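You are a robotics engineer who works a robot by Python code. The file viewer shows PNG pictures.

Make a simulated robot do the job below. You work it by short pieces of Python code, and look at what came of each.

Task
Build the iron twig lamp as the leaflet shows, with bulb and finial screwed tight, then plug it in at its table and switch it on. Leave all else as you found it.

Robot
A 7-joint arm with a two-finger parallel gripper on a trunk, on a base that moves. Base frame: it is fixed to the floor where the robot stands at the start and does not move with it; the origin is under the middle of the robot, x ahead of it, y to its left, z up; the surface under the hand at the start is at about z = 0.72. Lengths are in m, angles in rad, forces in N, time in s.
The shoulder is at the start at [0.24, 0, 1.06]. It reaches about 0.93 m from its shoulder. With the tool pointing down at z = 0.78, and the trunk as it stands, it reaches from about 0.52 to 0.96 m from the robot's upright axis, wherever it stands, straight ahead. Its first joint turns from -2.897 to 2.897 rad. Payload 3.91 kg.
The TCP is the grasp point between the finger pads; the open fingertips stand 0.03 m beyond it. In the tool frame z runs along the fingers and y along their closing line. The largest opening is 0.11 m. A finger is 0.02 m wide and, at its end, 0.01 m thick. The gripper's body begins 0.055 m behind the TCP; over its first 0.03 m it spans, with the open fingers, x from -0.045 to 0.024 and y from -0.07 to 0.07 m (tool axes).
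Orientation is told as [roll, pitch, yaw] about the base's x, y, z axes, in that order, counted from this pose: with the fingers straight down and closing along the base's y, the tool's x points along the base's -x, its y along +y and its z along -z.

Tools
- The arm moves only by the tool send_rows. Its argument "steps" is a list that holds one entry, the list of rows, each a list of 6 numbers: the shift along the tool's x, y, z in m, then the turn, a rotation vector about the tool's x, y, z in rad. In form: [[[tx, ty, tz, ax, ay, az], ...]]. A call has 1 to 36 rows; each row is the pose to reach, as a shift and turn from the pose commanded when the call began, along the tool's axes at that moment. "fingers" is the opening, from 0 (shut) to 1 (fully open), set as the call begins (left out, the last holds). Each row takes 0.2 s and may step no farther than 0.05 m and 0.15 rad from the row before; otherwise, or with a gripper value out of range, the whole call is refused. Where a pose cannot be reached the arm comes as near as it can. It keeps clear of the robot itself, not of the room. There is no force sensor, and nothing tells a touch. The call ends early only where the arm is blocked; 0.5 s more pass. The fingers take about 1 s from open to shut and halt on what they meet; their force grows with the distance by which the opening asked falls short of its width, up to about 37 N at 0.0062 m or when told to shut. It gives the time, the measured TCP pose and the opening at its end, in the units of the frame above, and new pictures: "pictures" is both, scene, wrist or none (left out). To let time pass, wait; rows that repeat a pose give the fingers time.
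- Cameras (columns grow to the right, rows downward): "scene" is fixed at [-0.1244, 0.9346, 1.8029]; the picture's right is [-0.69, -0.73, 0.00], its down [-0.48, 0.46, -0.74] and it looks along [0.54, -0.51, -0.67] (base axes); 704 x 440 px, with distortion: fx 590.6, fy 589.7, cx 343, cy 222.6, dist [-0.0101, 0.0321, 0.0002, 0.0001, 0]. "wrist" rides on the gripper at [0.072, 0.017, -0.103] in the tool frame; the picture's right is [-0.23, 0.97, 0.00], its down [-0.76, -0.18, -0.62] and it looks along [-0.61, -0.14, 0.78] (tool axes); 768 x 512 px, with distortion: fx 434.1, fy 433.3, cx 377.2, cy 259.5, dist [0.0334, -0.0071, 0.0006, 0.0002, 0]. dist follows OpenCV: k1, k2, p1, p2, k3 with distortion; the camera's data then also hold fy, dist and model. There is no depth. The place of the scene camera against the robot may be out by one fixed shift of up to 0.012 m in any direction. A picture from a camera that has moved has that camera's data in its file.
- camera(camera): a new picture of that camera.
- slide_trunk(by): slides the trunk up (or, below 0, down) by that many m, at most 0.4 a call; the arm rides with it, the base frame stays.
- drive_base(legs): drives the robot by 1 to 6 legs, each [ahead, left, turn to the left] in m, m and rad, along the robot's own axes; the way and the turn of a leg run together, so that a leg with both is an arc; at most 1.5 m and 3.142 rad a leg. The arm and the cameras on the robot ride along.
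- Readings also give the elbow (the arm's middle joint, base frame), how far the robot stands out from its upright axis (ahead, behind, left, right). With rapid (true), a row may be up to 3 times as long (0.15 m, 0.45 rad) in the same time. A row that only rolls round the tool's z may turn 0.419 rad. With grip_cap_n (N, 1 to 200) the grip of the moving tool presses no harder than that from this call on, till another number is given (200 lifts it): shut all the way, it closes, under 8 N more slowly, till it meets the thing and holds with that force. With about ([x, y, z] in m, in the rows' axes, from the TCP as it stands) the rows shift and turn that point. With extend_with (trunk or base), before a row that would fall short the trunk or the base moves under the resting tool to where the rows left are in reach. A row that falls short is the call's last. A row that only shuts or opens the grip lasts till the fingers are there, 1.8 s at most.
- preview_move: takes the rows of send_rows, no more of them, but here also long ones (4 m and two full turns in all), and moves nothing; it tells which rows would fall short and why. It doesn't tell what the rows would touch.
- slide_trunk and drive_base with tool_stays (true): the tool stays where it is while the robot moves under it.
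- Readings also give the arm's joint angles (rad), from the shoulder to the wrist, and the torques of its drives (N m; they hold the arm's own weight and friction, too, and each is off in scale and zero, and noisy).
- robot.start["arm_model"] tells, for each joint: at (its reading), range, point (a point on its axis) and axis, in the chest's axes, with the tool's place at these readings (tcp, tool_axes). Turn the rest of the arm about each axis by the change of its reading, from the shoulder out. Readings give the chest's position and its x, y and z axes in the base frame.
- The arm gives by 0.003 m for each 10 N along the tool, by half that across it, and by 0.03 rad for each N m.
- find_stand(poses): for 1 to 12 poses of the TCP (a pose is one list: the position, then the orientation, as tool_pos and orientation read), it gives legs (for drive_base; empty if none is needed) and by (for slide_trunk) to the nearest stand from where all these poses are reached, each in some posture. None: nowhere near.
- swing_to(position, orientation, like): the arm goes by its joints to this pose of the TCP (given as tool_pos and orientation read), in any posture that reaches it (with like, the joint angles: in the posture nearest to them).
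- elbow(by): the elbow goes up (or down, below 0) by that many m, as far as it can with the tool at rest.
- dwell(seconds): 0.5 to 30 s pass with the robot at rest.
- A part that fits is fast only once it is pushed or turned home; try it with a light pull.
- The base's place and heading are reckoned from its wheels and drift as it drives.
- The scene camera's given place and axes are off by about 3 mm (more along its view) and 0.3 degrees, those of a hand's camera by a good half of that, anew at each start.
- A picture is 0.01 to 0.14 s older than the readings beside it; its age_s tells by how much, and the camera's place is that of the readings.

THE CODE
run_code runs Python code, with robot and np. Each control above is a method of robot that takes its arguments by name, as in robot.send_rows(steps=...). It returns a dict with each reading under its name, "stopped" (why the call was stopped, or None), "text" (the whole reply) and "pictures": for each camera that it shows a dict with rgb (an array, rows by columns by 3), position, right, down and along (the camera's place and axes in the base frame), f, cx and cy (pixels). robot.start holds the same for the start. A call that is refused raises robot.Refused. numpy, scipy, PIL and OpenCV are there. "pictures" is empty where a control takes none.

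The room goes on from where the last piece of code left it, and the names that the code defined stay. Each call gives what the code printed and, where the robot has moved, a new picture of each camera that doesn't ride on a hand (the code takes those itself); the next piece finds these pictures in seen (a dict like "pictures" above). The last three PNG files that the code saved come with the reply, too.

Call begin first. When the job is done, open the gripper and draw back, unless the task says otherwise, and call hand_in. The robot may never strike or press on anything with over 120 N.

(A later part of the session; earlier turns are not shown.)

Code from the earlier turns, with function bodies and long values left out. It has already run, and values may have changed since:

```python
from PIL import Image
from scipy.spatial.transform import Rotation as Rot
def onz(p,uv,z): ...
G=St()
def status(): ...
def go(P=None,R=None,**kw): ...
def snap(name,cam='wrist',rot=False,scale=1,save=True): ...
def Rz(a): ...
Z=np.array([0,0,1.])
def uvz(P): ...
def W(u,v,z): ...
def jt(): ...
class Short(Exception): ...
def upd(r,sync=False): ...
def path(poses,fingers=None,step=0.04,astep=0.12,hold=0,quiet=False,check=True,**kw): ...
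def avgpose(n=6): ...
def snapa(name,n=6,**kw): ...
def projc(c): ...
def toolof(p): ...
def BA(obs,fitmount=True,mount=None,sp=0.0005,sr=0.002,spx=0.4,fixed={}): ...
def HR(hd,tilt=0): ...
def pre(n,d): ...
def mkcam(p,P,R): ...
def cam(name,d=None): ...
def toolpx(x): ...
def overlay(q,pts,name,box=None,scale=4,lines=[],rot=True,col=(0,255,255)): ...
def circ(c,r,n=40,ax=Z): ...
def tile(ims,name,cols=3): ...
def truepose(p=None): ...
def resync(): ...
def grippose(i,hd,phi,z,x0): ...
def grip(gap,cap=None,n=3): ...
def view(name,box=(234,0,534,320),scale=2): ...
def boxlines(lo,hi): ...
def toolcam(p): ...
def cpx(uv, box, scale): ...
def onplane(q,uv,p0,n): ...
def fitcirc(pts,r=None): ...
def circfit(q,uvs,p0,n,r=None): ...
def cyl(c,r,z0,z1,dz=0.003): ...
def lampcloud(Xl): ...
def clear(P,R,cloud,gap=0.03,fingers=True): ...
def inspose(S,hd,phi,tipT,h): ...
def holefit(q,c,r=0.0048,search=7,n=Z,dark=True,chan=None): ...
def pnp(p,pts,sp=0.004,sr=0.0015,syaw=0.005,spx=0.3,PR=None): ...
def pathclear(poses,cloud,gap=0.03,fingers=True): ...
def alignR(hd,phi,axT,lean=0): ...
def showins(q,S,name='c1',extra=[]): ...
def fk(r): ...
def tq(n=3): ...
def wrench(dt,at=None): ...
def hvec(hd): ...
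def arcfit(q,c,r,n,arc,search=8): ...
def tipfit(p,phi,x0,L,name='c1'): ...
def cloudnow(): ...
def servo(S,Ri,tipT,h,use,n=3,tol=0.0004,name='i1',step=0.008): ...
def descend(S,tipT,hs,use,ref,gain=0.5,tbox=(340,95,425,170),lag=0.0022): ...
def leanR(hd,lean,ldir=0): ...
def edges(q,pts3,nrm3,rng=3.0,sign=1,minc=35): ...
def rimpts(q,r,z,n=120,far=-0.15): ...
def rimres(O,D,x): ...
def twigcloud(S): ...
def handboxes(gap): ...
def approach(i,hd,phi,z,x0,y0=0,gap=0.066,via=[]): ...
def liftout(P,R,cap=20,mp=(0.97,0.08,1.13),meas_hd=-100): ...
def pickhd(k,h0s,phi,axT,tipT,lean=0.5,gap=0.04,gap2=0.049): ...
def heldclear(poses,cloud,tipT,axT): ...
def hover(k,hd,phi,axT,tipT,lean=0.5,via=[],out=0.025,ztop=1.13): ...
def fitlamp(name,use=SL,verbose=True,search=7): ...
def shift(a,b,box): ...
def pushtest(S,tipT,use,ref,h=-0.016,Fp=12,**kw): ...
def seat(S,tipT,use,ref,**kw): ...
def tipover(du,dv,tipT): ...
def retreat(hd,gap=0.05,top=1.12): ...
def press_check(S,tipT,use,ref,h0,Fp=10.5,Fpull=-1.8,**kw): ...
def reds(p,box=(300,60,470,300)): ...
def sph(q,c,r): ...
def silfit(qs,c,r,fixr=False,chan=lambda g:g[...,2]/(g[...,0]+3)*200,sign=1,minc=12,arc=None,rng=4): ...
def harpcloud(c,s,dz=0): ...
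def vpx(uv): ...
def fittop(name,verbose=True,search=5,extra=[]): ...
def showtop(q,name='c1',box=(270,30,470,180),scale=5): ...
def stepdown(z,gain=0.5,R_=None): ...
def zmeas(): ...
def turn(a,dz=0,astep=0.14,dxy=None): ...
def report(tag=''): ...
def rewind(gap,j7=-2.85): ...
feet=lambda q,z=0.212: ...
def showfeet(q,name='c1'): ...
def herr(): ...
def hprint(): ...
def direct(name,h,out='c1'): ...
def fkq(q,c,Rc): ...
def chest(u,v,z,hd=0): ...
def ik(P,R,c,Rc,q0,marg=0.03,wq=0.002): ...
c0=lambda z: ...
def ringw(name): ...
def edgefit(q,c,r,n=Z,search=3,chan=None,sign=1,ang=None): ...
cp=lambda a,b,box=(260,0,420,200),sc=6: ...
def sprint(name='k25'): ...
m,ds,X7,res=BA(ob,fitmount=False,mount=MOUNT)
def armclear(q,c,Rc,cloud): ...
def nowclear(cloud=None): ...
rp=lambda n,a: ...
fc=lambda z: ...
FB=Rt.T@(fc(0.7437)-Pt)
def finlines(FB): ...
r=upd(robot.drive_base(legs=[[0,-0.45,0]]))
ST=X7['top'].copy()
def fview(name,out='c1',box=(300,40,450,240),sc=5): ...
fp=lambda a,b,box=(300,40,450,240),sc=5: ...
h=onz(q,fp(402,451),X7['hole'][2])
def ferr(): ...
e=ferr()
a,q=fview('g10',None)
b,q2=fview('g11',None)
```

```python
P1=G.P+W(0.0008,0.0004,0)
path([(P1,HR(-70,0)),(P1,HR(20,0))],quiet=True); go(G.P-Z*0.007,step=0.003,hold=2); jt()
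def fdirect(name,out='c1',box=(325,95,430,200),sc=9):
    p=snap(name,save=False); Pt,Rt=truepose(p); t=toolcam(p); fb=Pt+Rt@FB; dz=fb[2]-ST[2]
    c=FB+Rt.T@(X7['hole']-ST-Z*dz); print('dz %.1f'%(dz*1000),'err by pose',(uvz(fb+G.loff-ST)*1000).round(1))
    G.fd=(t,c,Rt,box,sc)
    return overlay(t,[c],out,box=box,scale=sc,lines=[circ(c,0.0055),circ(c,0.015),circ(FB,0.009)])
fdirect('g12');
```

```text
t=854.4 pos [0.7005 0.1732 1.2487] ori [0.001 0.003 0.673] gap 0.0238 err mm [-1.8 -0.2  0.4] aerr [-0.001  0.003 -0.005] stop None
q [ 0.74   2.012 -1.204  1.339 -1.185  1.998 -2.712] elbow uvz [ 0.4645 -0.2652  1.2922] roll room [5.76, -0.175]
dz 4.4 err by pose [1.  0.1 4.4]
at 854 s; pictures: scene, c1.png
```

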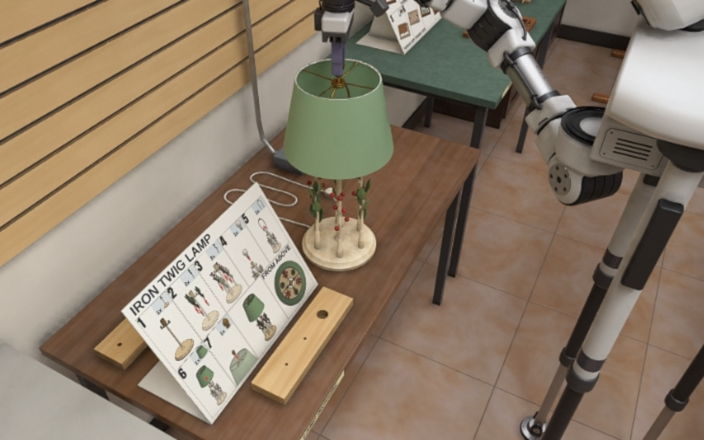

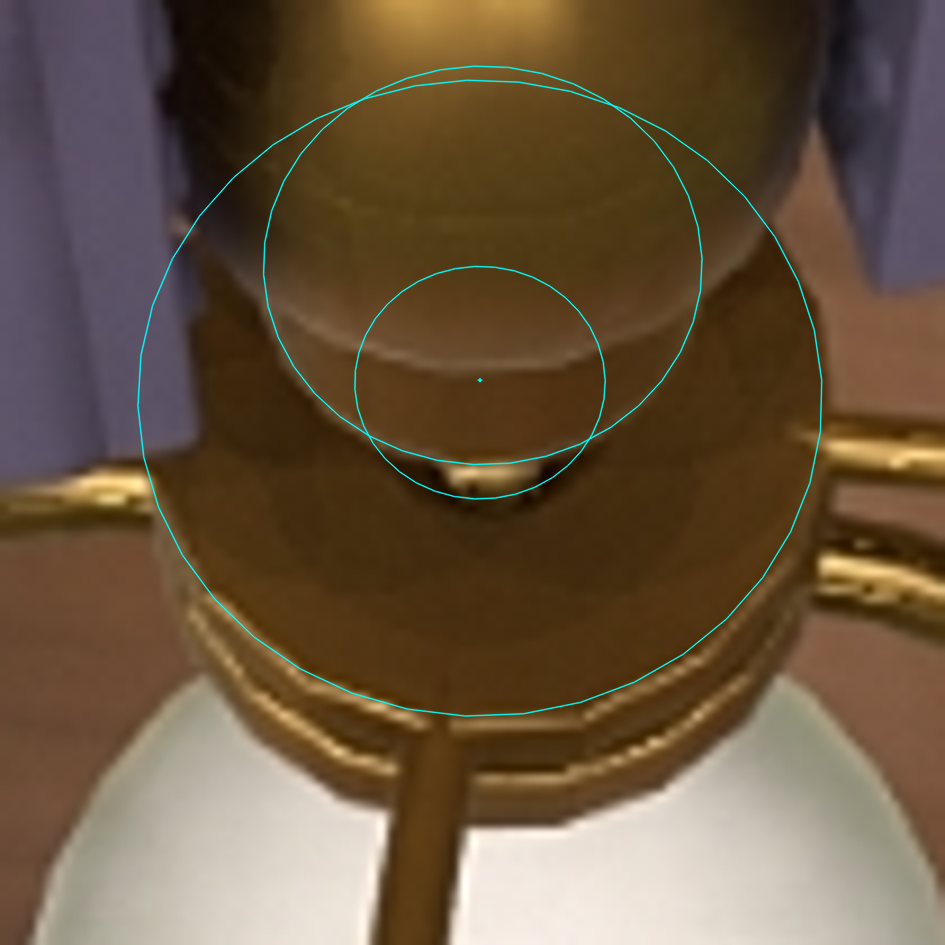

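```python
go(G.P+W(-0.0005,-0.0005,-0.002),quiet=True,hold=2); G.t0=tq(3); a=fdirect('g13',None,sc=7)
G.ang=0
def frep(tag=''):
    t=tq(2); F=wrench(t-G.t0); Pt,Rt=truepose(); e=uvz(Pt+G.loff+Rt@FB-ST)*1000
    lagr=Rot.from_matrix(G.R@Rt.T).as_rotvec()[2]
    print(tag,'ang %.2f'%G.ang,'j7 %.2f'%G.r['joint angles'][6],'cmd %.1f'%((G.P[2]-FB[2]-ST[2])*1000),'base-stud',e.round(1),'F',F[:3],'t7 %.3f'%(t[6]-G.t0[6]),'lag %.3f'%lagr,'gap',G.r['finger_gap']); return F,t[6]-G.t0[6],e,lagr
frep()
for i in range(9):
    go(G.P-Z*0.0013,quiet=True,hold=1); F,t7,e,_=frep()
    if F[2]>4: break
b=fdirect('g14',None,sc=7); Image.fromarray(np.hstack([a,b])).save('c1.png')
```

```text
dz 3.8 err by pose [ 0.2 -0.1  3.8]
 ang 0.00 j7 -2.71 cmd 2.0 base-stud [ 0.2 -0.2  3.8] F [0.4  0.06 0.51] t7 0.007 lag 0.005 gap 0.0238
 ang 0.00 j7 -2.71 cmd 0.7 base-stud [ 0.2 -0.5  1.8] F [-0.18 -0.02 -0.02] t7 -0.023 lag 0.005 gap 0.0238
 ang 0.00 j7 -2.71 cmd -0.6 base-stud [-0.9 -1.4  0.6] F [0.51 0.05 0.22] t7 -0.003 lag 0.005 gap 0.0238
 ang 0.00 j7 -2.71 cmd -1.9 base-stud [ 0.9 -0.8 -0.3] F [0.28 0.3  0.18] t7 -0.013 lag 0.005 gap 0.0238
 ang 0.00 j7 -2.71 cmd -3.2 base-stud [ 0.4 -0.  -2.2] F [0.   0.27 0.29] t7 -0.008 lag 0.006 gap 0.0238
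 ang 0.00 j7 -2.71 cmd -4.5 base-stud [ 0.6 -1.3 -3.1] F [ 0.14  0.17 -0.18] t7 -0.003 lag 0.006 gap 0.0238
 ang 0.00 j7 -2.70 cmd -5.8 base-stud [ 0.3 -0.8 -4.2] F [-0.35  0.59 -0.38] t7 -0.008 lag 0.005 gap 0.0238
 ang 0.00 j7 -2.70 cmd -7.1 base-stud [-0.3  0.7 -5.7] F [-0.36  0.61  0.37] t7 -0.008 lag 0.005 gap 0.0238
 ang 0.00 j7 -2.70 cmd -8.4 base-stud [-0.4  0.8 -5.6] F [0.26 0.6  3.64] t7 0.007 lag 0.005 gap 0.0238
 ang 0.00 j7 -2.70 cmd -9.7 base-stud [-0.5 -0.  -6.6] F [-0.11 -0.08  8.48] t7 -0.003 lag 0.005 gap 0.0238
dz -6.6 err by pose [-0.5 -0.  -6.6]
at 867 s; pictures: scene, c1.png
```

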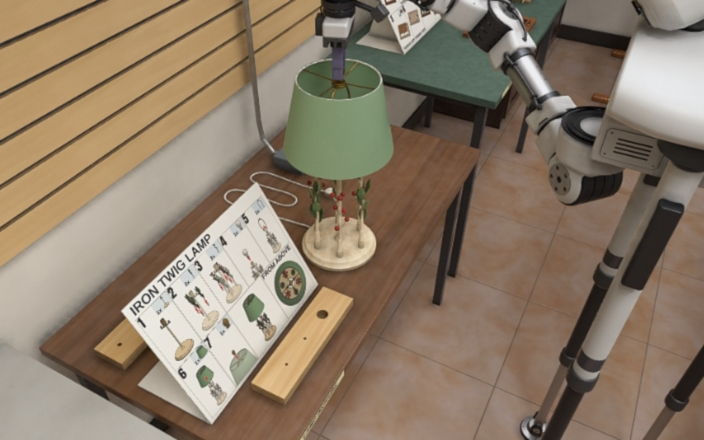

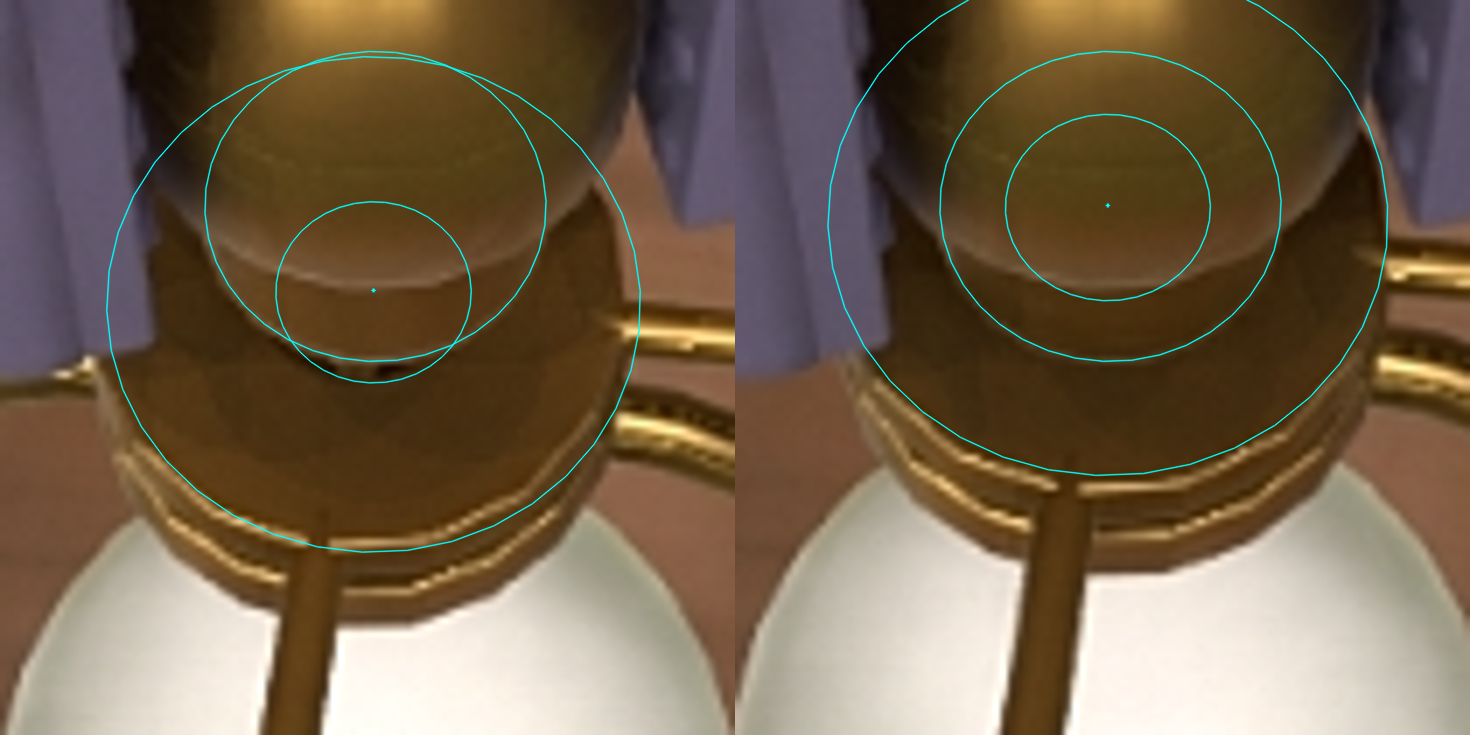

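```python
go(G.P+Z*0.001,quiet=True,hold=1); frep()
def stroke(maxang,tmax=0.25,step=0.4):
    a0=G.ang
    while G.ang-a0<maxang and G.r['joint angles'][6]+step<2.85:
        turn(step,astep=0.14); G.ang+=step; F,t7,e,lag=frep()
        if abs(t7)>tmax or abs(lag)>0.02: return True
        if F[2]<3: go(G.P-Z*0.0004,quiet=True)
        if F[2]>9: go(G.P+Z*0.0005,quiet=True)
    return False
print(stroke(5.3)); fdirect('g15',sc=7);
```

```text
ang 0.00 j7 -2.70 cmd -8.7 base-stud [-0.4 -0.3 -6.5] F [0.63 0.97 6.71] t7 -0.013 lag 0.005 gap 0.0238
 ang 0.40 j7 -2.32 cmd -8.7 base-stud [ 0.1 -0.2 -6. ] F [-0.71  0.32  6.04] t7 0.022 lag 0.001 gap 0.0238
 ang 0.80 j7 -1.94 cmd -8.7 base-stud [-0.6 -0.5 -5.6] F [-3.15 -0.07  2.35] t7 0.002 lag 0.001 gap 0.0238
 ang 1.20 j7 -1.56 cmd -9.1 base-stud [-0.2 -0.6 -5.5] F [-6.3   1.1   3.35] t7 0.027 lag 0.002 gap 0.0238
 ang 1.60 j7 -1.17 cmd -9.1 base-stud [-0.3 -1.  -6. ] F [-5.43  1.54  4.49] t7 0.017 lag -0.001 gap 0.0238
 ang 2.00 j7 -0.76 cmd -9.1 base-stud [-0.9 -0.4 -6. ] F [-6.35  0.5   3.87] t7 -0.028 lag 0.001 gap 0.0238
 ang 2.40 j7 -0.36 cmd -9.1 base-stud [-0.4 -1.  -6.3] F [-5.66  0.4   4.11] t7 0.007 lag -0.003 gap 0.0238
 ang 2.80 j7 0.04 cmd -9.1 base-stud [-0.5 -0.8 -6.5] F [-5.43  0.04  3.98] t7 0.042 lag -0.003 gap 0.0238
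 ang 3.20 j7 0.44 cmd -9.1 base-stud [-0.1 -1.6 -7. ] F [-5.78 -0.17  1.21] t7 0.002 lag 0.004 gap 0.0238
 ang 3.60 j7 0.84 cmd -9.5 base-stud [-1.3 -0.8 -6.1] F [-4.8   0.64  4.51] t7 0.032 lag 0.004 gap 0.0238
 ang 4.00 j7 1.24 cmd -9.5 base-stud [-1.2 -1.4 -6.3] F [-4.54  0.26  4.39] t7 0.002 lag 0.003 gap 0.0238
 ang 4.40 j7 1.65 cmd -9.5 base-stud [-1.4 -0.2 -6.9] F [-6.29  0.21  0.98] t7 -0.003 lag 0.003 gap 0.0238
 ang 4.80 j7 2.04 cmd -9.9 base-stud [-0.7 -0.5 -6.4] F [-6.25 -0.25  3.83] t7 0.012 lag -0.003 gap 0.0238
 ang 5.20 j7 2.45 cmd -9.9 base-stud [-1.2  0.6 -7. ] F [-4.39  0.2   5.05] t7 0.022 lag 0.001 gap 0.0238
 ang 5.60 j7 2.82 cmd -9.9 base-stud [-0.7  0.3 -7. ] F [-7.58 -0.55  4.  ] t7 0.002 lag -0.003 gap 0.0238
False
dz -7.0 err by pose [-0.7  0.3 -7. ]
at 892 s; pictures: scene, c1.png
```

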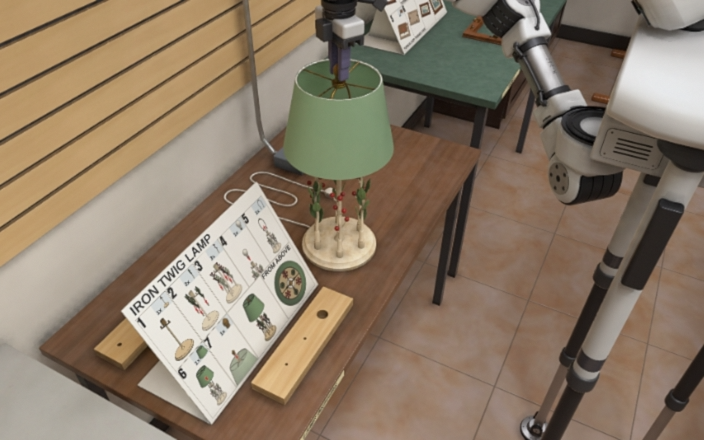

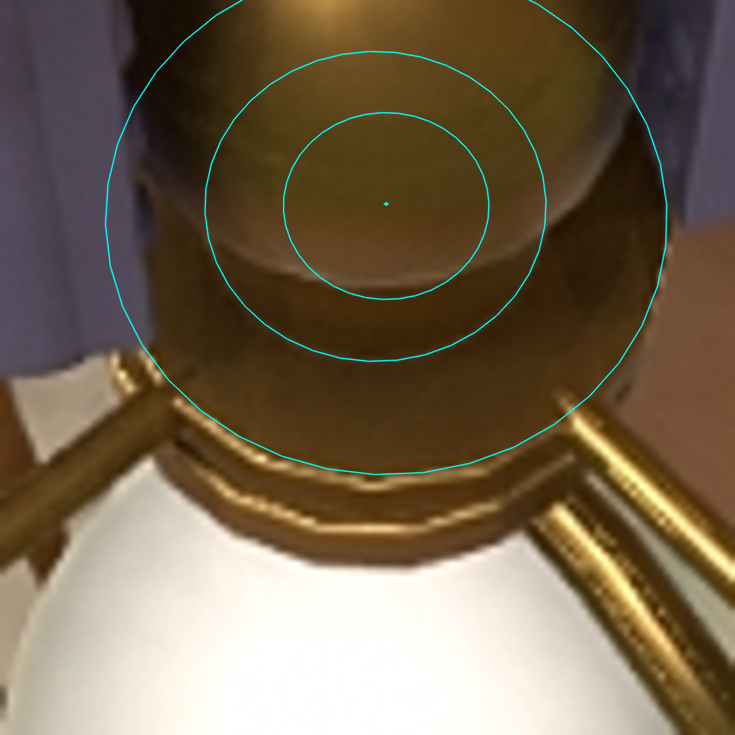

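```python
go(G.P+Z*0.0012,fingers=0.036/0.11,hold=4,quiet=True); frep('open'); a=fdirect('g16',None,sc=7)
def unwind(total):
    R0=G.R.copy(); n=int(np.ceil(total/1.5)); path([(G.P,Rz(total*(i+1)/n)@R0) for i in range(n)],astep=0.14,hold=2,quiet=True)
unwind(5.6); frep('rewound'); jt(); b=fdirect('g17',None,sc=7)
Image.fromarray(np.hstack([a,b])).save('c1.png')
```

```text
open ang 5.60 j7 2.82 cmd -8.7 base-stud [-0.9 -0.2 -7.7] F [-8.71  0.2  -3.  ] t7 -0.008 lag -0.003 gap 0.0356
dz -7.7 err by pose [-0.9 -0.2 -7.7]
rewound ang 5.60 j7 -2.69 cmd -8.7 base-stud [-0.4 -0.4 -7.7] F [2.95 0.34 2.2 ] t7 0.022 lag 0.002 gap 0.0356
q [ 0.742  1.969 -1.178  1.374 -1.223  2.007 -2.695] elbow uvz [ 0.4679 -0.2683  1.2805] roll room [5.76, -0.175]
dz -7.7 err by pose [-0.4 -0.4 -7.7]
at 903 s; pictures: scene, c1.png
```

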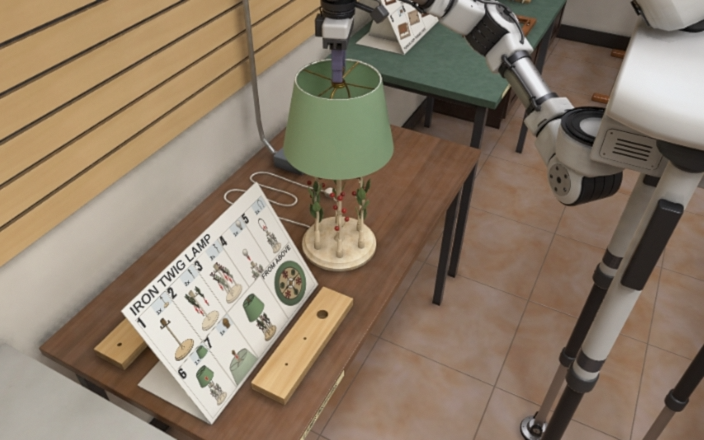

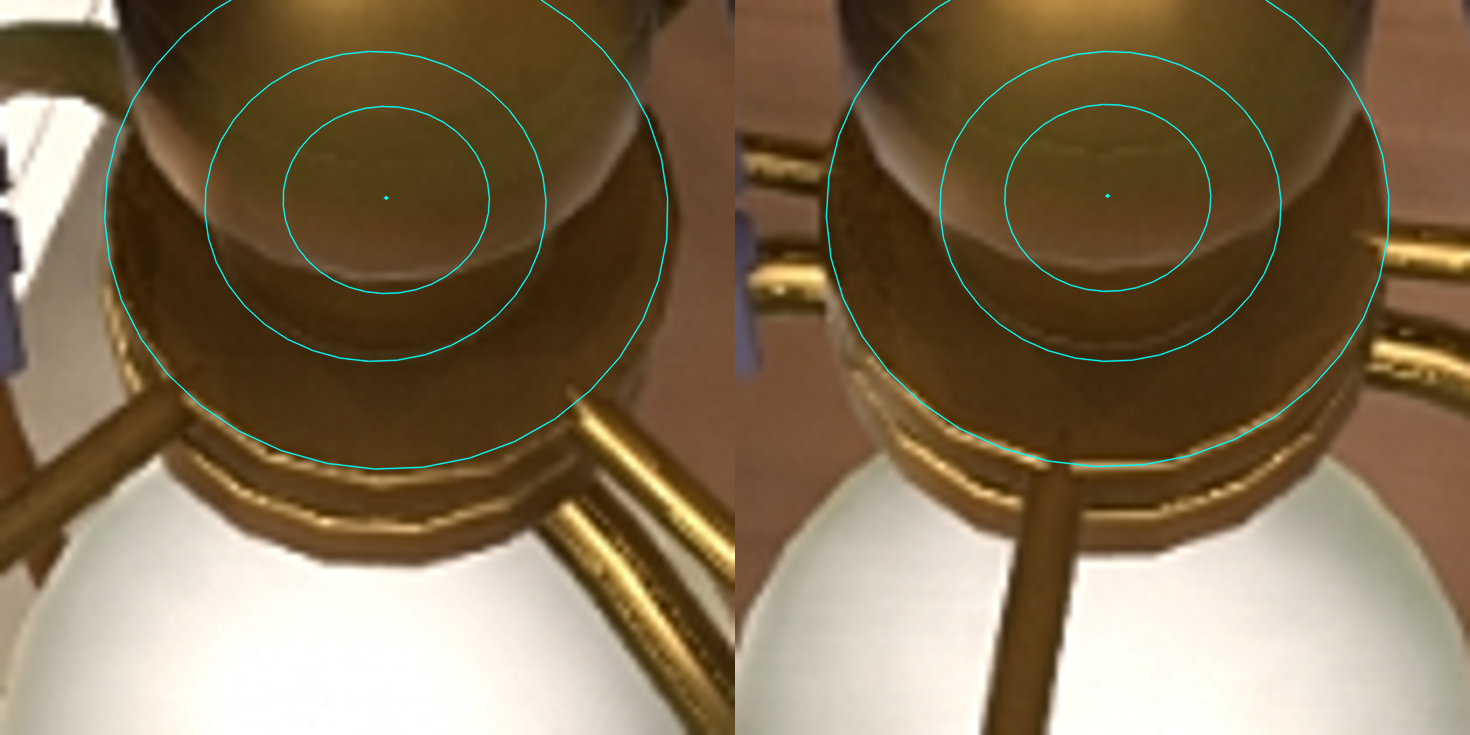

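```python
grip(0.0,cap=25,n=5); go(G.P-Z*0.001,quiet=True,hold=1); frep('grip')
print(stroke(5.3)); fdirect('g18',sc=7);
```

```text
gap asked 0.0 got 0.024 None
grip ang 5.60 j7 -2.69 cmd -9.7 base-stud [-0.6 -0.3 -7.7] F [ 2.14 -0.04  4.53] t7 -0.003 lag 0.002 gap 0.024
 ang 6.00 j7 -2.31 cmd -9.7 base-stud [-0.1 -0.2 -7.9] F [0.27 0.69 4.28] t7 0.027 lag 0.001 gap 0.024
 ang 6.40 j7 -1.92 cmd -9.7 base-stud [ 0.2 -0.7 -7.1] F [-1.69  0.4   3.37] t7 0.027 lag 0.001 gap 0.024
 ang 6.80 j7 -1.54 cmd -9.7 base-stud [ 0.  -0.1 -8. ] F [-4.68  0.88  1.89] t7 -0.073 lag 0.002 gap 0.024
 ang 7.20 j7 -1.15 cmd -10.1 base-stud [-0.7 -0.1 -7.7] F [-6.69  1.01  1.66] t7 0.007 lag 0.005 gap 0.024
 ang 7.60 j7 -0.77 cmd -10.5 base-stud [-0.5 -0.2 -7.7] F [-7.14  1.15  4.43] t7 0.007 lag -0.001 gap 0.024
 ang 8.00 j7 -0.37 cmd -10.5 base-stud [ 0.8 -1.7 -7.5] F [-7.3   1.08  2.13] t7 0.032 lag -0.001 gap 0.024
 ang 8.40 j7 0.04 cmd -10.9 base-stud [-0.1 -0.8 -8.9] F [-5.93  1.09  4.71] t7 0.007 lag 0.000 gap 0.024
 ang 8.80 j7 0.44 cmd -10.9 base-stud [-0.4 -1.4 -8.7] F [-6.49  1.47  4.88] t7 0.007 lag 0.000 gap 0.024
 ang 9.20 j7 0.84 cmd -10.9 base-stud [-0.7 -1.4 -8.6] F [-5.41  0.75  2.27] t7 0.022 lag 0.000 gap 0.024
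 ang 9.60 j7 1.24 cmd -11.3 base-stud [-1.2 -2.  -8.9] F [-5.1   0.73  5.22] t7 0.012 lag 0.002 gap 0.024
 ang 10.00 j7 1.64 cmd -11.3 base-stud [-0.7 -1.9 -8.8] F [-7.04  0.18  3.84] t7 -0.003 lag 0.002 gap 0.024
 ang 10.40 j7 2.05 cmd -11.3 base-stud [-0.6 -1.4 -9.1] F [-7.32  0.13  3.47] t7 -0.008 lag 0.003 gap 0.024
 ang 10.80 j7 2.44 cmd -11.3 base-stud [-1.2 -1.3 -9.9] F [-5.99  0.7   4.48] t7 0.012 lag 0.002 gap 0.0239
 ang 11.20 j7 2.82 cmd -11.3 base-stud [-1.9 -0.9 -9. ] F [-8.4   0.43  1.25] t7 0.012 lag -0.000 gap 0.024
False
dz -9.0 err by pose [-1.7 -0.8 -9. ]
at 930 s; pictures: scene, c1.png
```

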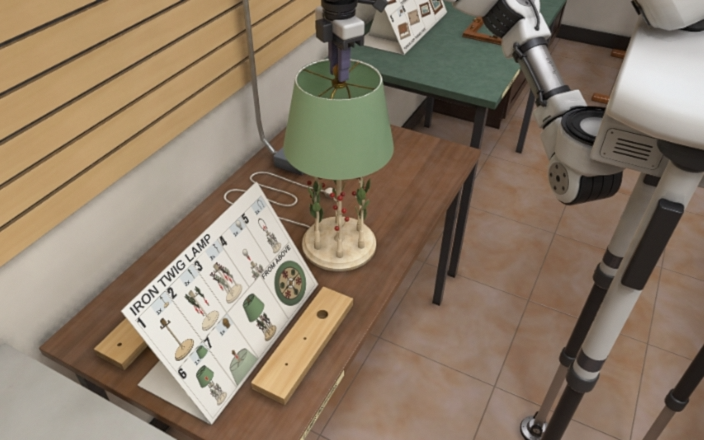

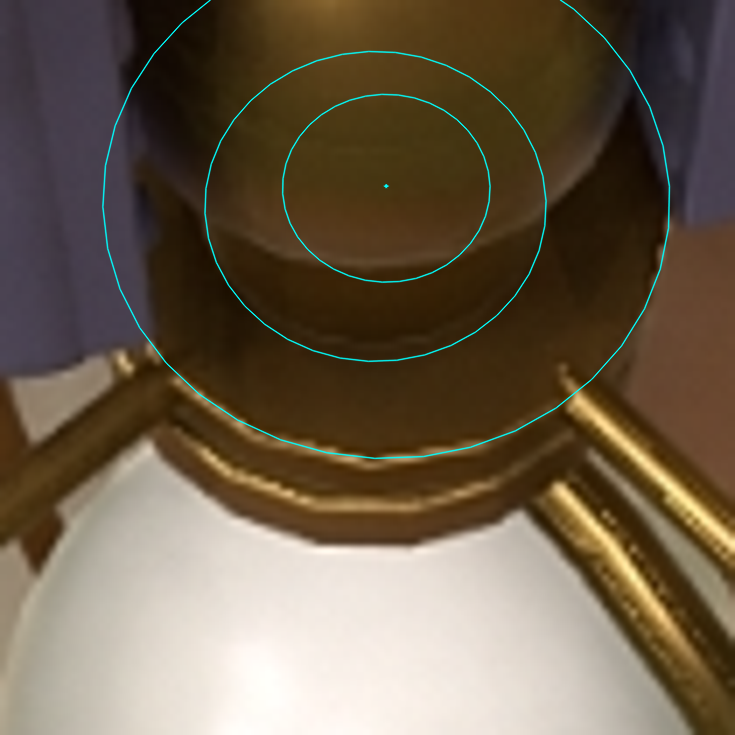

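```python
z0=G.P[2]
for dz in (0.0015,0.0025,0.0033,0.004):
    go(np.r_[G.P[:2],z0+dz],quiet=True,hold=1); F,t7,e,lag=frep('pull')
fdirect('g19',sc=7)
go(np.r_[G.P[:2],z0+0.0015],quiet=True,hold=1); frep();
```

```text
pull ang 11.20 j7 2.82 cmd -10.2 base-stud [-1.7 -0.9 -9. ] F [-8.23  0.27  1.27] t7 0.022 lag 0.003 gap 0.024
pull ang 11.20 j7 2.82 cmd -9.2 base-stud [-0.4  0.1 -8.3] F [-11.57  -0.49  -7.4 ] t7 -0.048 lag -0.001 gap 0.024
pull ang 11.20 j7 2.82 cmd -8.4 base-stud [ 0.1 -0.8 -7. ] F [-8.38  0.39 -5.83] t7 -0.003 lag -0.001 gap 0.024
pull ang 11.20 j7 2.82 cmd -7.7 base-stud [ 0.2 -0.8 -7. ] F [-9.71  0.04 -6.24] t7 -0.023 lag -0.001 gap 0.024
dz -7.0 err by pose [ 0.2 -0.8 -7. ]
 ang 11.20 j7 2.82 cmd -10.2 base-stud [-0.9  0.5 -9. ] F [-9.54 -0.11 -5.14] t7 -0.018 lag 0.000 gap 0.024
at 936 s; pictures: scene, c1.png
```

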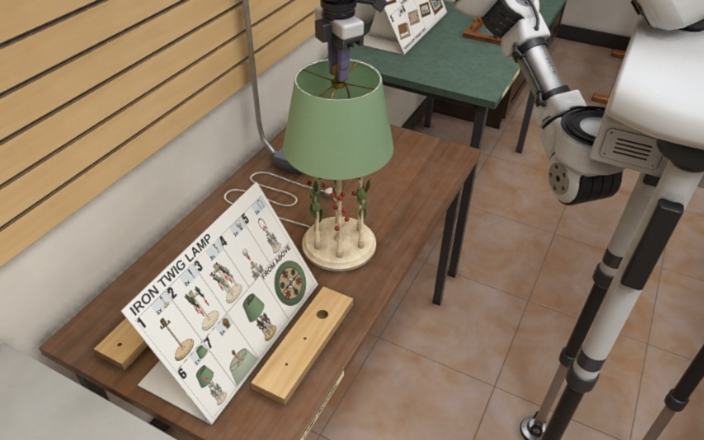

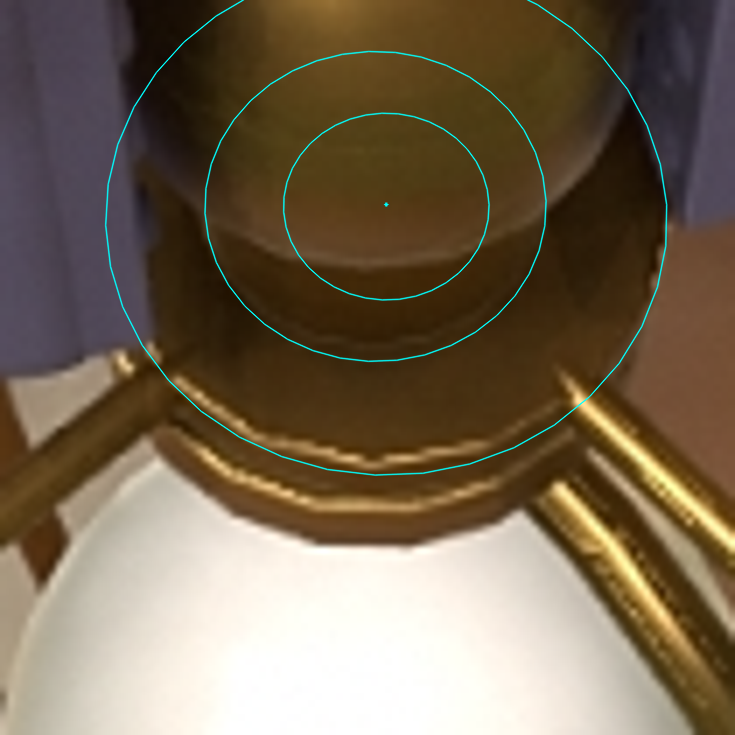

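```python
for i in range(6):
    go(G.P-Z*0.001,quiet=True,hold=1); F,t7,e,lag=frep('press')
    if F[2]>12: break
snap('g20',save=False)
Image.fromarray(np.hstack([overlay(toolcam(G.pics[n]),[],None,box=(290,0,470,200),scale=3) for n in ('g18','g19','g20')])).save('c1.png')
```

```text
press ang 11.20 j7 2.82 cmd -11.2 base-stud [-1.1  0.4 -9. ] F [-10.28  -0.73  -1.  ] t7 -0.018 lag 0.000 gap 0.024
press ang 11.20 j7 2.82 cmd -12.2 base-stud [-0.8  0.5 -9.1] F [-8.19 -0.9   2.81] t7 -0.013 lag 0.000 gap 0.024
press ang 11.20 j7 2.82 cmd -13.2 base-stud [-0.9  0.5 -8.8] F [-8.28 -0.74  5.35] t7 -0.003 lag -0.000 gap 0.024
press ang 11.20 j7 2.82 cmd -14.2 base-stud [-0.8  0.6 -8.8] F [-7.58 -1.05  8.34] t7 -0.003 lag 0.001 gap 0.024
press ang 11.20 j7 2.82 cmd -15.2 base-stud [-0.8  0.6 -8.8] F [-6.48 -1.15 11.07] t7 -0.013 lag 0.001 gap 0.024
press ang 11.20 j7 2.82 cmd -16.2 base-stud [-0.4 -0.2 -9.1] F [-6.74 -1.23 13.4 ] t7 -0.023 lag 0.001 gap 0.024
at 943 s; pictures: scene, c1.png
```

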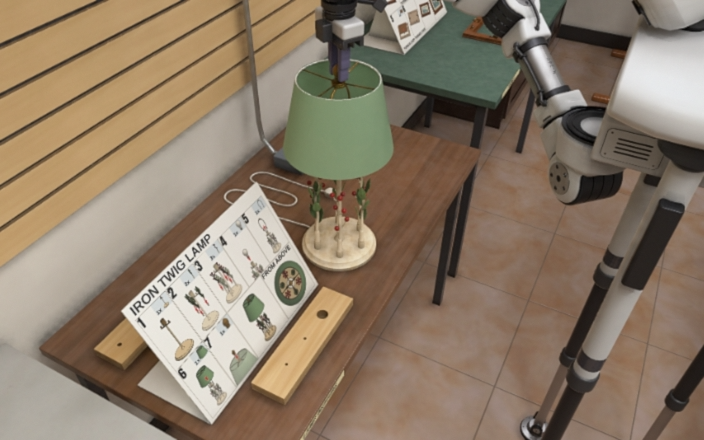

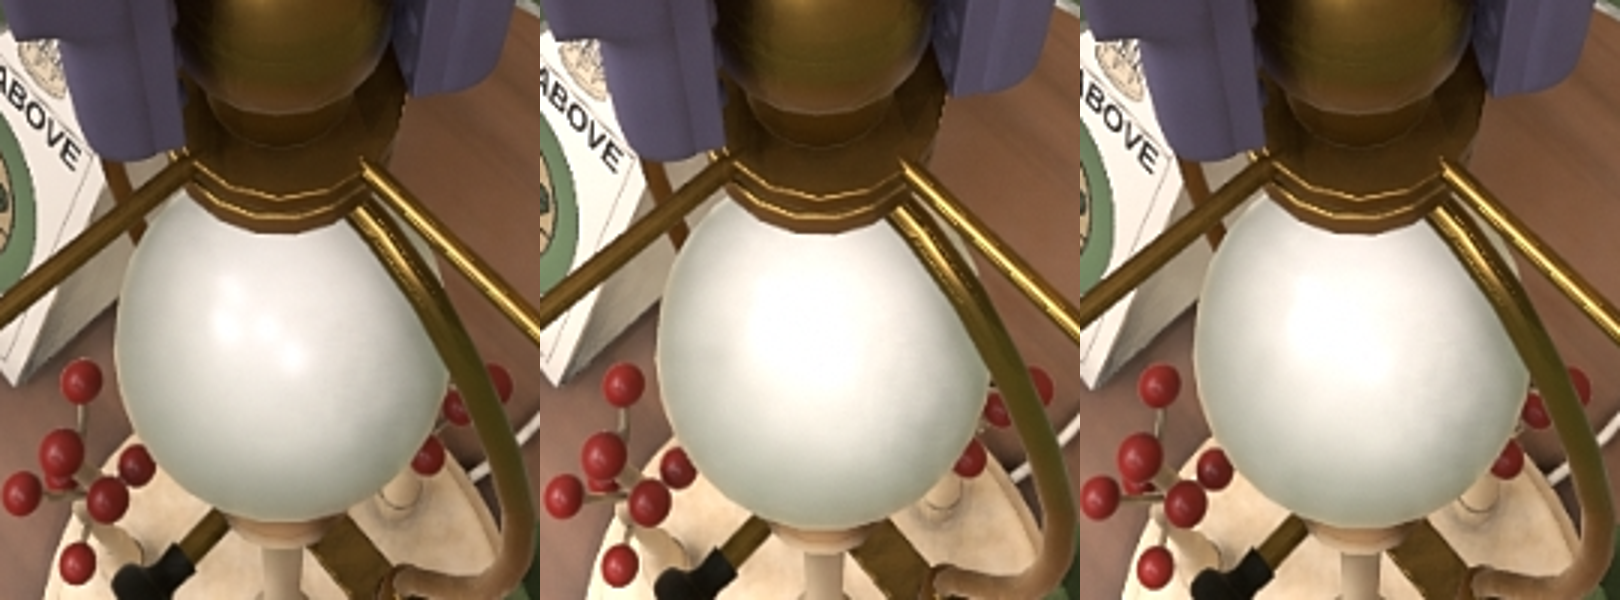

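```python
go(G.P+Z*0.0048,step=0.002,quiet=True,hold=1); frep()
go(G.P+Z*0.001,fingers=0.036/0.11,hold=4,quiet=True); frep('open')
unwind(5.6); frep('rewound'); jt(); b=fdirect('g21',sc=7)
```

```text
ang 11.20 j7 2.82 cmd -11.4 base-stud [-0.6 -0.  -8.9] F [-8.61 -0.74  2.4 ] t7 -0.028 lag 0.000 gap 0.024
open ang 11.20 j7 2.82 cmd -10.4 base-stud [ -0.5   0.1 -10.3] F [-8.23  0.18 -3.02] t7 0.002 lag 0.001 gap 0.0357
rewound ang 11.20 j7 -2.69 cmd -10.4 base-stud [ 0.8 -0.2 -9.2] F [2.88 0.05 1.43] t7 0.052 lag 0.001 gap 0.0357
q [ 0.737  1.946 -1.159  1.377 -1.243  2.019 -2.686] elbow uvz [ 0.4747 -0.267   1.2739] roll room [5.76, -0.175]
dz -9.2 err by pose [ 0.8 -0.2 -9.2]
at 957 s; pictures: scene, c1.png
```

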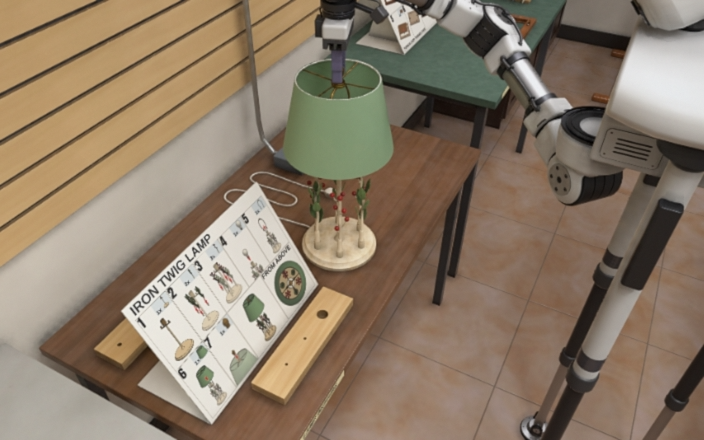

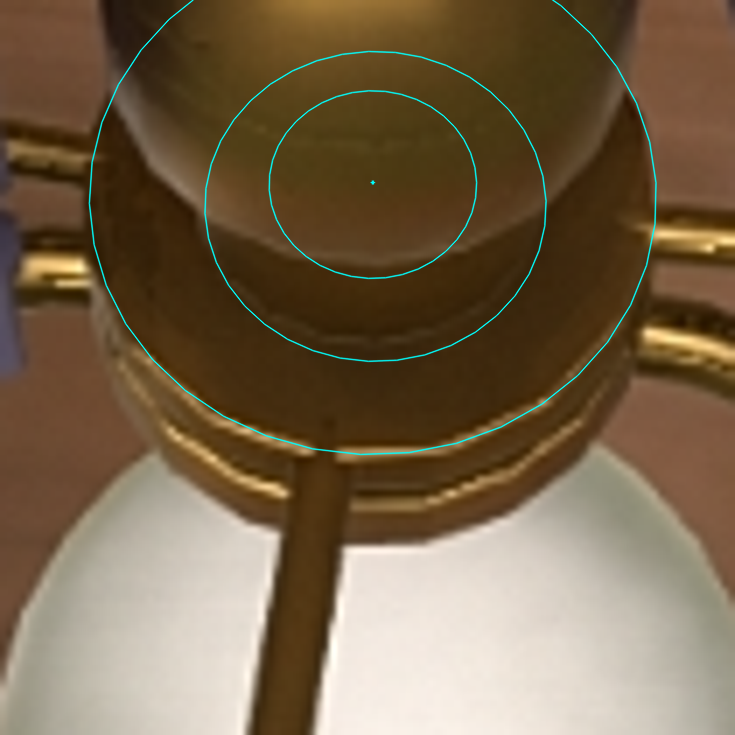

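```python
grip(0.0,cap=30,n=5); go(G.P-Z*0.001,quiet=True,hold=1); frep('grip')
print(stroke(5.3,step=0.3)); fdirect('g22',sc=7);
```

```text
gap asked 0.0 got 0.0235 None
grip ang 11.20 j7 -2.69 cmd -11.4 base-stud [ 0.7 -0.1 -9.1] F [2.62 0.16 4.67] t7 -0.018 lag 0.001 gap 0.0235
 ang 11.50 j7 -2.40 cmd -11.4 base-stud [ -0.   -0.  -10.3] F [1.01 0.48 4.37] t7 -0.008 lag -0.001 gap 0.0235
 ang 11.80 j7 -2.11 cmd -11.4 base-stud [ 0.   1.  -9.8] F [-0.77  0.24  3.57] t7 0.002 lag 0.000 gap 0.0235
 ang 12.10 j7 -1.82 cmd -11.4 base-stud [-0.6  1.1 -9.7] F [-1.49 -0.08  3.48] t7 0.002 lag -0.001 gap 0.0235
 ang 12.40 j7 -1.53 cmd -11.4 base-stud [  0.1   0.1 -10. ] F [-3.58  0.68  2.7 ] t7 0.007 lag 0.001 gap 0.0235
 ang 12.70 j7 -1.25 cmd -11.8 base-stud [  0.2  -0.4 -11. ] F [-3.81  0.63  2.62] t7 0.017 lag 0.005 gap 0.0235
 ang 13.00 j7 -0.95 cmd -12.2 base-stud [  0.3  -0.8 -10.8] F [-6.8   1.11  4.05] t7 0.012 lag 0.002 gap 0.0235
 ang 13.30 j7 -0.65 cmd -12.2 base-stud [  0.3  -0.5 -10.7] F [-7.12  1.14  0.81] t7 0.007 lag 0.003 gap 0.0235
 ang 13.60 j7 -0.35 cmd -12.6 base-stud [ 0.3 -0.1 -9.9] F [-6.12  0.62  4.19] t7 0.032 lag -0.002 gap 0.0235
 ang 13.90 j7 -0.07 cmd -12.6 base-stud [ -0.   -0.1 -10.1] F [-7.68  1.07  3.86] t7 -0.003 lag 0.000 gap 0.0235
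 ang 14.20 j7 0.24 cmd -12.6 base-stud [-0.6 -0.9 -9.6] F [-6.07  1.26  4.83] t7 0.007 lag -0.003 gap 0.0235
 ang 14.50 j7 0.55 cmd -12.6 base-stud [ -0.5  -0.7 -10.9] F [-4.17  0.5   5.21] t7 -0.013 lag 0.002 gap 0.0235
 ang 14.80 j7 0.85 cmd -12.6 base-stud [ -1.   -0.1 -10.4] F [-5.54  0.12  4.33] t7 0.032 lag 0.002 gap 0.0235
 ang 15.10 j7 1.15 cmd -12.6 base-stud [-0.5  0.  -9.7] F [-5.38  0.11  4.65] t7 0.017 lag 0.000 gap 0.0235
 ang 15.40 j7 1.45 cmd -12.6 base-stud [ -0.7  -0.3 -10.8] F [-6.85  0.    3.64] t7 0.007 lag 0.003 gap 0.0235
 ang 15.70 j7 1.75 cmd -12.6 base-stud [ -1.   -0.1 -10.2] F [-3.89 -0.66  2.86] t7 0.012 lag 0.003 gap 0.0235
 ang 16.00 j7 2.03 cmd -13.0 base-stud [  0.2  -1.1 -10.1] F [-5.4  -0.68  4.74] t7 0.022 lag 0.002 gap 0.0235
 ang 16.30 j7 2.34 cmd -13.0 base-stud [ -0.5  -1.  -10.4] F [-6.37 -0.62  4.04] t7 0.012 lag 0.005 gap 0.0235
 ang 16.60 j7 2.62 cmd -13.0 base-stud [-0.1  0.3 -8.9] F [-8.14 -0.26  1.02] t7 0.017 lag 0.002 gap 0.0235
False
dz -8.9 err by pose [-0.3  0.3 -8.9]
at 990 s; pictures: scene, c1.png
```

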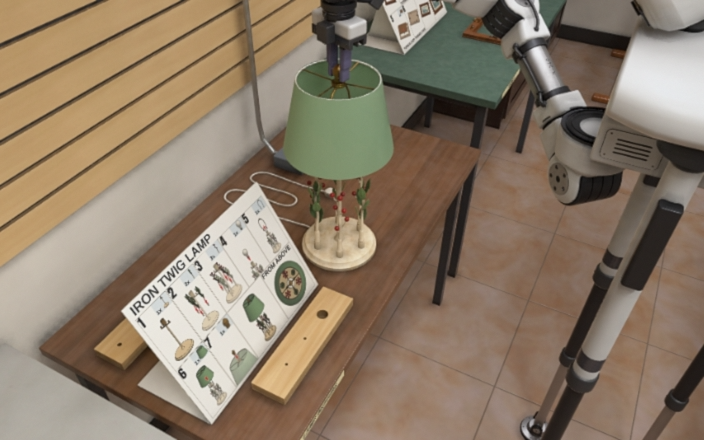

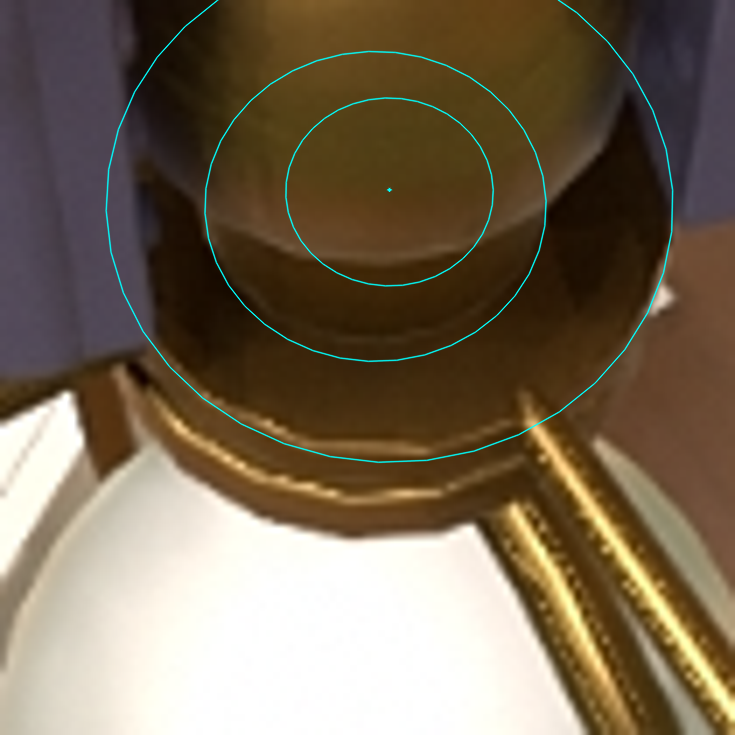

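```python
go(G.P+Z*0.0015,fingers=0.036/0.11,hold=4,quiet=True); frep('open')
unwind(5.4); frep('rewound'); a=fdirect('g23',None,sc=7)
grip(0.0,cap=30,n=5); go(G.P-Z*0.001,quiet=True,hold=1); frep('grip')
print(stroke(5.3,step=0.25)); b=fdirect('g24',None,sc=7); Image.fromarray(np.hstack([a,b])).save('c1.png')
```

```text
open ang 16.60 j7 2.62 cmd -11.9 base-stud [  0.4  -0.3 -10.2] F [-8.45  0.12 -2.81] t7 -0.013 lag 0.003 gap 0.0358
rewound ang 16.60 j7 -2.69 cmd -11.9 base-stud [  1.4   0.2 -10.4] F [2.53 0.06 1.28] t7 0.037 lag 0.000 gap 0.0358
dz -10.4 err by pose [  1.4   0.2 -10.4]
gap asked 0.0 got 0.0239 None
grip ang 16.60 j7 -2.69 cmd -12.9 base-stud [  1.1   0.3 -10.4] F [3.75 0.28 5.05] t7 -0.028 lag 0.000 gap 0.0239
 ang 16.85 j7 -2.44 cmd -12.9 base-stud [  0.    0.  -11.2] F [1.47 0.56 4.25] t7 -0.008 lag 0.001 gap 0.0239
 ang 17.10 j7 -2.20 cmd -12.9 base-stud [  0.9   0.2 -10.6] F [-0.24  0.28  4.43] t7 0.002 lag 0.006 gap 0.0239
 ang 17.35 j7 -1.96 cmd -12.9 base-stud [  0.3   0.4 -11.8] F [-0.51  0.23  3.7 ] t7 0.012 lag 0.001 gap 0.0239
 ang 17.60 j7 -1.72 cmd -12.9 base-stud [  0.1   0.5 -11.1] F [-1.45  0.09  2.96] t7 0.007 lag -0.001 gap 0.0239
 ang 17.85 j7 -1.48 cmd -13.3 base-stud [ -0.2   0.4 -10.7] F [-2.69 -0.13  2.97] t7 0.032 lag 0.006 gap 0.0239
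 ang 18.10 j7 -1.24 cmd -13.7 base-stud [  1.1  -0.9 -10.9] F [-3.73  0.1   2.21] t7 0.007 lag 0.007 gap 0.0239
 ang 18.35 j7 -1.00 cmd -14.1 base-stud [ -0.   -0.8 -11.4] F [-4.2   0.03  5.  ] t7 0.022 lag 0.007 gap 0.0239
 ang 18.60 j7 -0.75 cmd -14.1 base-stud [ -0.2  -1.1 -10.7] F [-3.9   0.43  5.33] t7 0.022 lag 0.002 gap 0.0239
 ang 18.85 j7 -0.51 cmd -14.1 base-stud [ -0.   -0.5 -10.9] F [-6.24 -0.24  4.36] t7 0.027 lag 0.006 gap 0.0239
 ang 19.10 j7 -0.25 cmd -14.1 base-stud [ -0.9  -0.8 -11.9] F [-4.71  0.3   4.71] t7 0.007 lag 0.005 gap 0.0239
 ang 19.35 j7 0.00 cmd -14.1 base-stud [ -0.7  -0.4 -11.7] F [-6.9   0.02  3.5 ] t7 0.002 lag 0.006 gap 0.0239
 ang 19.60 j7 0.24 cmd -14.1 base-stud [ -0.4  -0.8 -11.3] F [-5.87 -0.44  4.16] t7 -0.003 lag 0.003 gap 0.0239
 ang 19.85 j7 0.50 cmd -14.1 base-stud [  0.3  -0.8 -11.7] F [-5.45 -1.06  3.98] t7 0.002 lag 0.003 gap 0.0239
 ang 20.10 j7 0.74 cmd -14.1 base-stud [ -1.3  -1.  -10.6] F [-5.34  0.15  4.26] t7 0.002 lag 0.001 gap 0.0239
 ang 20.35 j7 1.00 cmd -14.1 base-stud [ -1.1  -1.9 -11.3] F [-4.29  0.3   4.82] t7 0.017 lag 0.004 gap 0.0239
 ang 20.60 j7 1.23 cmd -14.1 base-stud [ -0.7  -1.3 -10.9] F [-6.6  -0.73  3.86] t7 0.022 lag 0.003 gap 0.0239
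 ang 20.85 j7 1.49 cmd -14.1 base-stud [ -0.7   0.1 -11.8] F [-5.01 -0.16  4.71] t7 0.017 lag 0.002 gap 0.0239
 ang 21.10 j7 1.75 cmd -14.1 base-stud [ -0.9  -1.1 -11.9] F [-6.24  0.08  1.74] t7 -0.023 lag -0.000 gap 0.0239
 ang 21.35 j7 1.99 cmd -14.5 base-stud [ -1.4  -0.1 -12. ] F [-6.31 -0.21  4.45] t7 0.017 lag 0.004 gap 0.0239
 ang 21.60 j7 2.25 cmd -14.5 base-stud [ -1.3  -0.3 -12.1] F [-4.71  0.16  4.74] t7 0.017 lag 0.000 gap 0.0239
 ang 21.85 j7 2.49 cmd -14.5 base-stud [ -0.6  -0.2 -12.2] F [-7.05 -0.29  3.54] t7 0.007 lag 0.006 gap 0.0239
 ang 22.10 j7 2.72 cmd -14.5 base-stud [ -0.2  -0.4 -12.1] F [-9.13 -0.03  3.11] t7 0.017 lag 0.003 gap 0.0239
False
dz -12.1 err by pose [ -0.2  -0.4 -12.1]
at 1036 s; pictures: scene, c1.png
```

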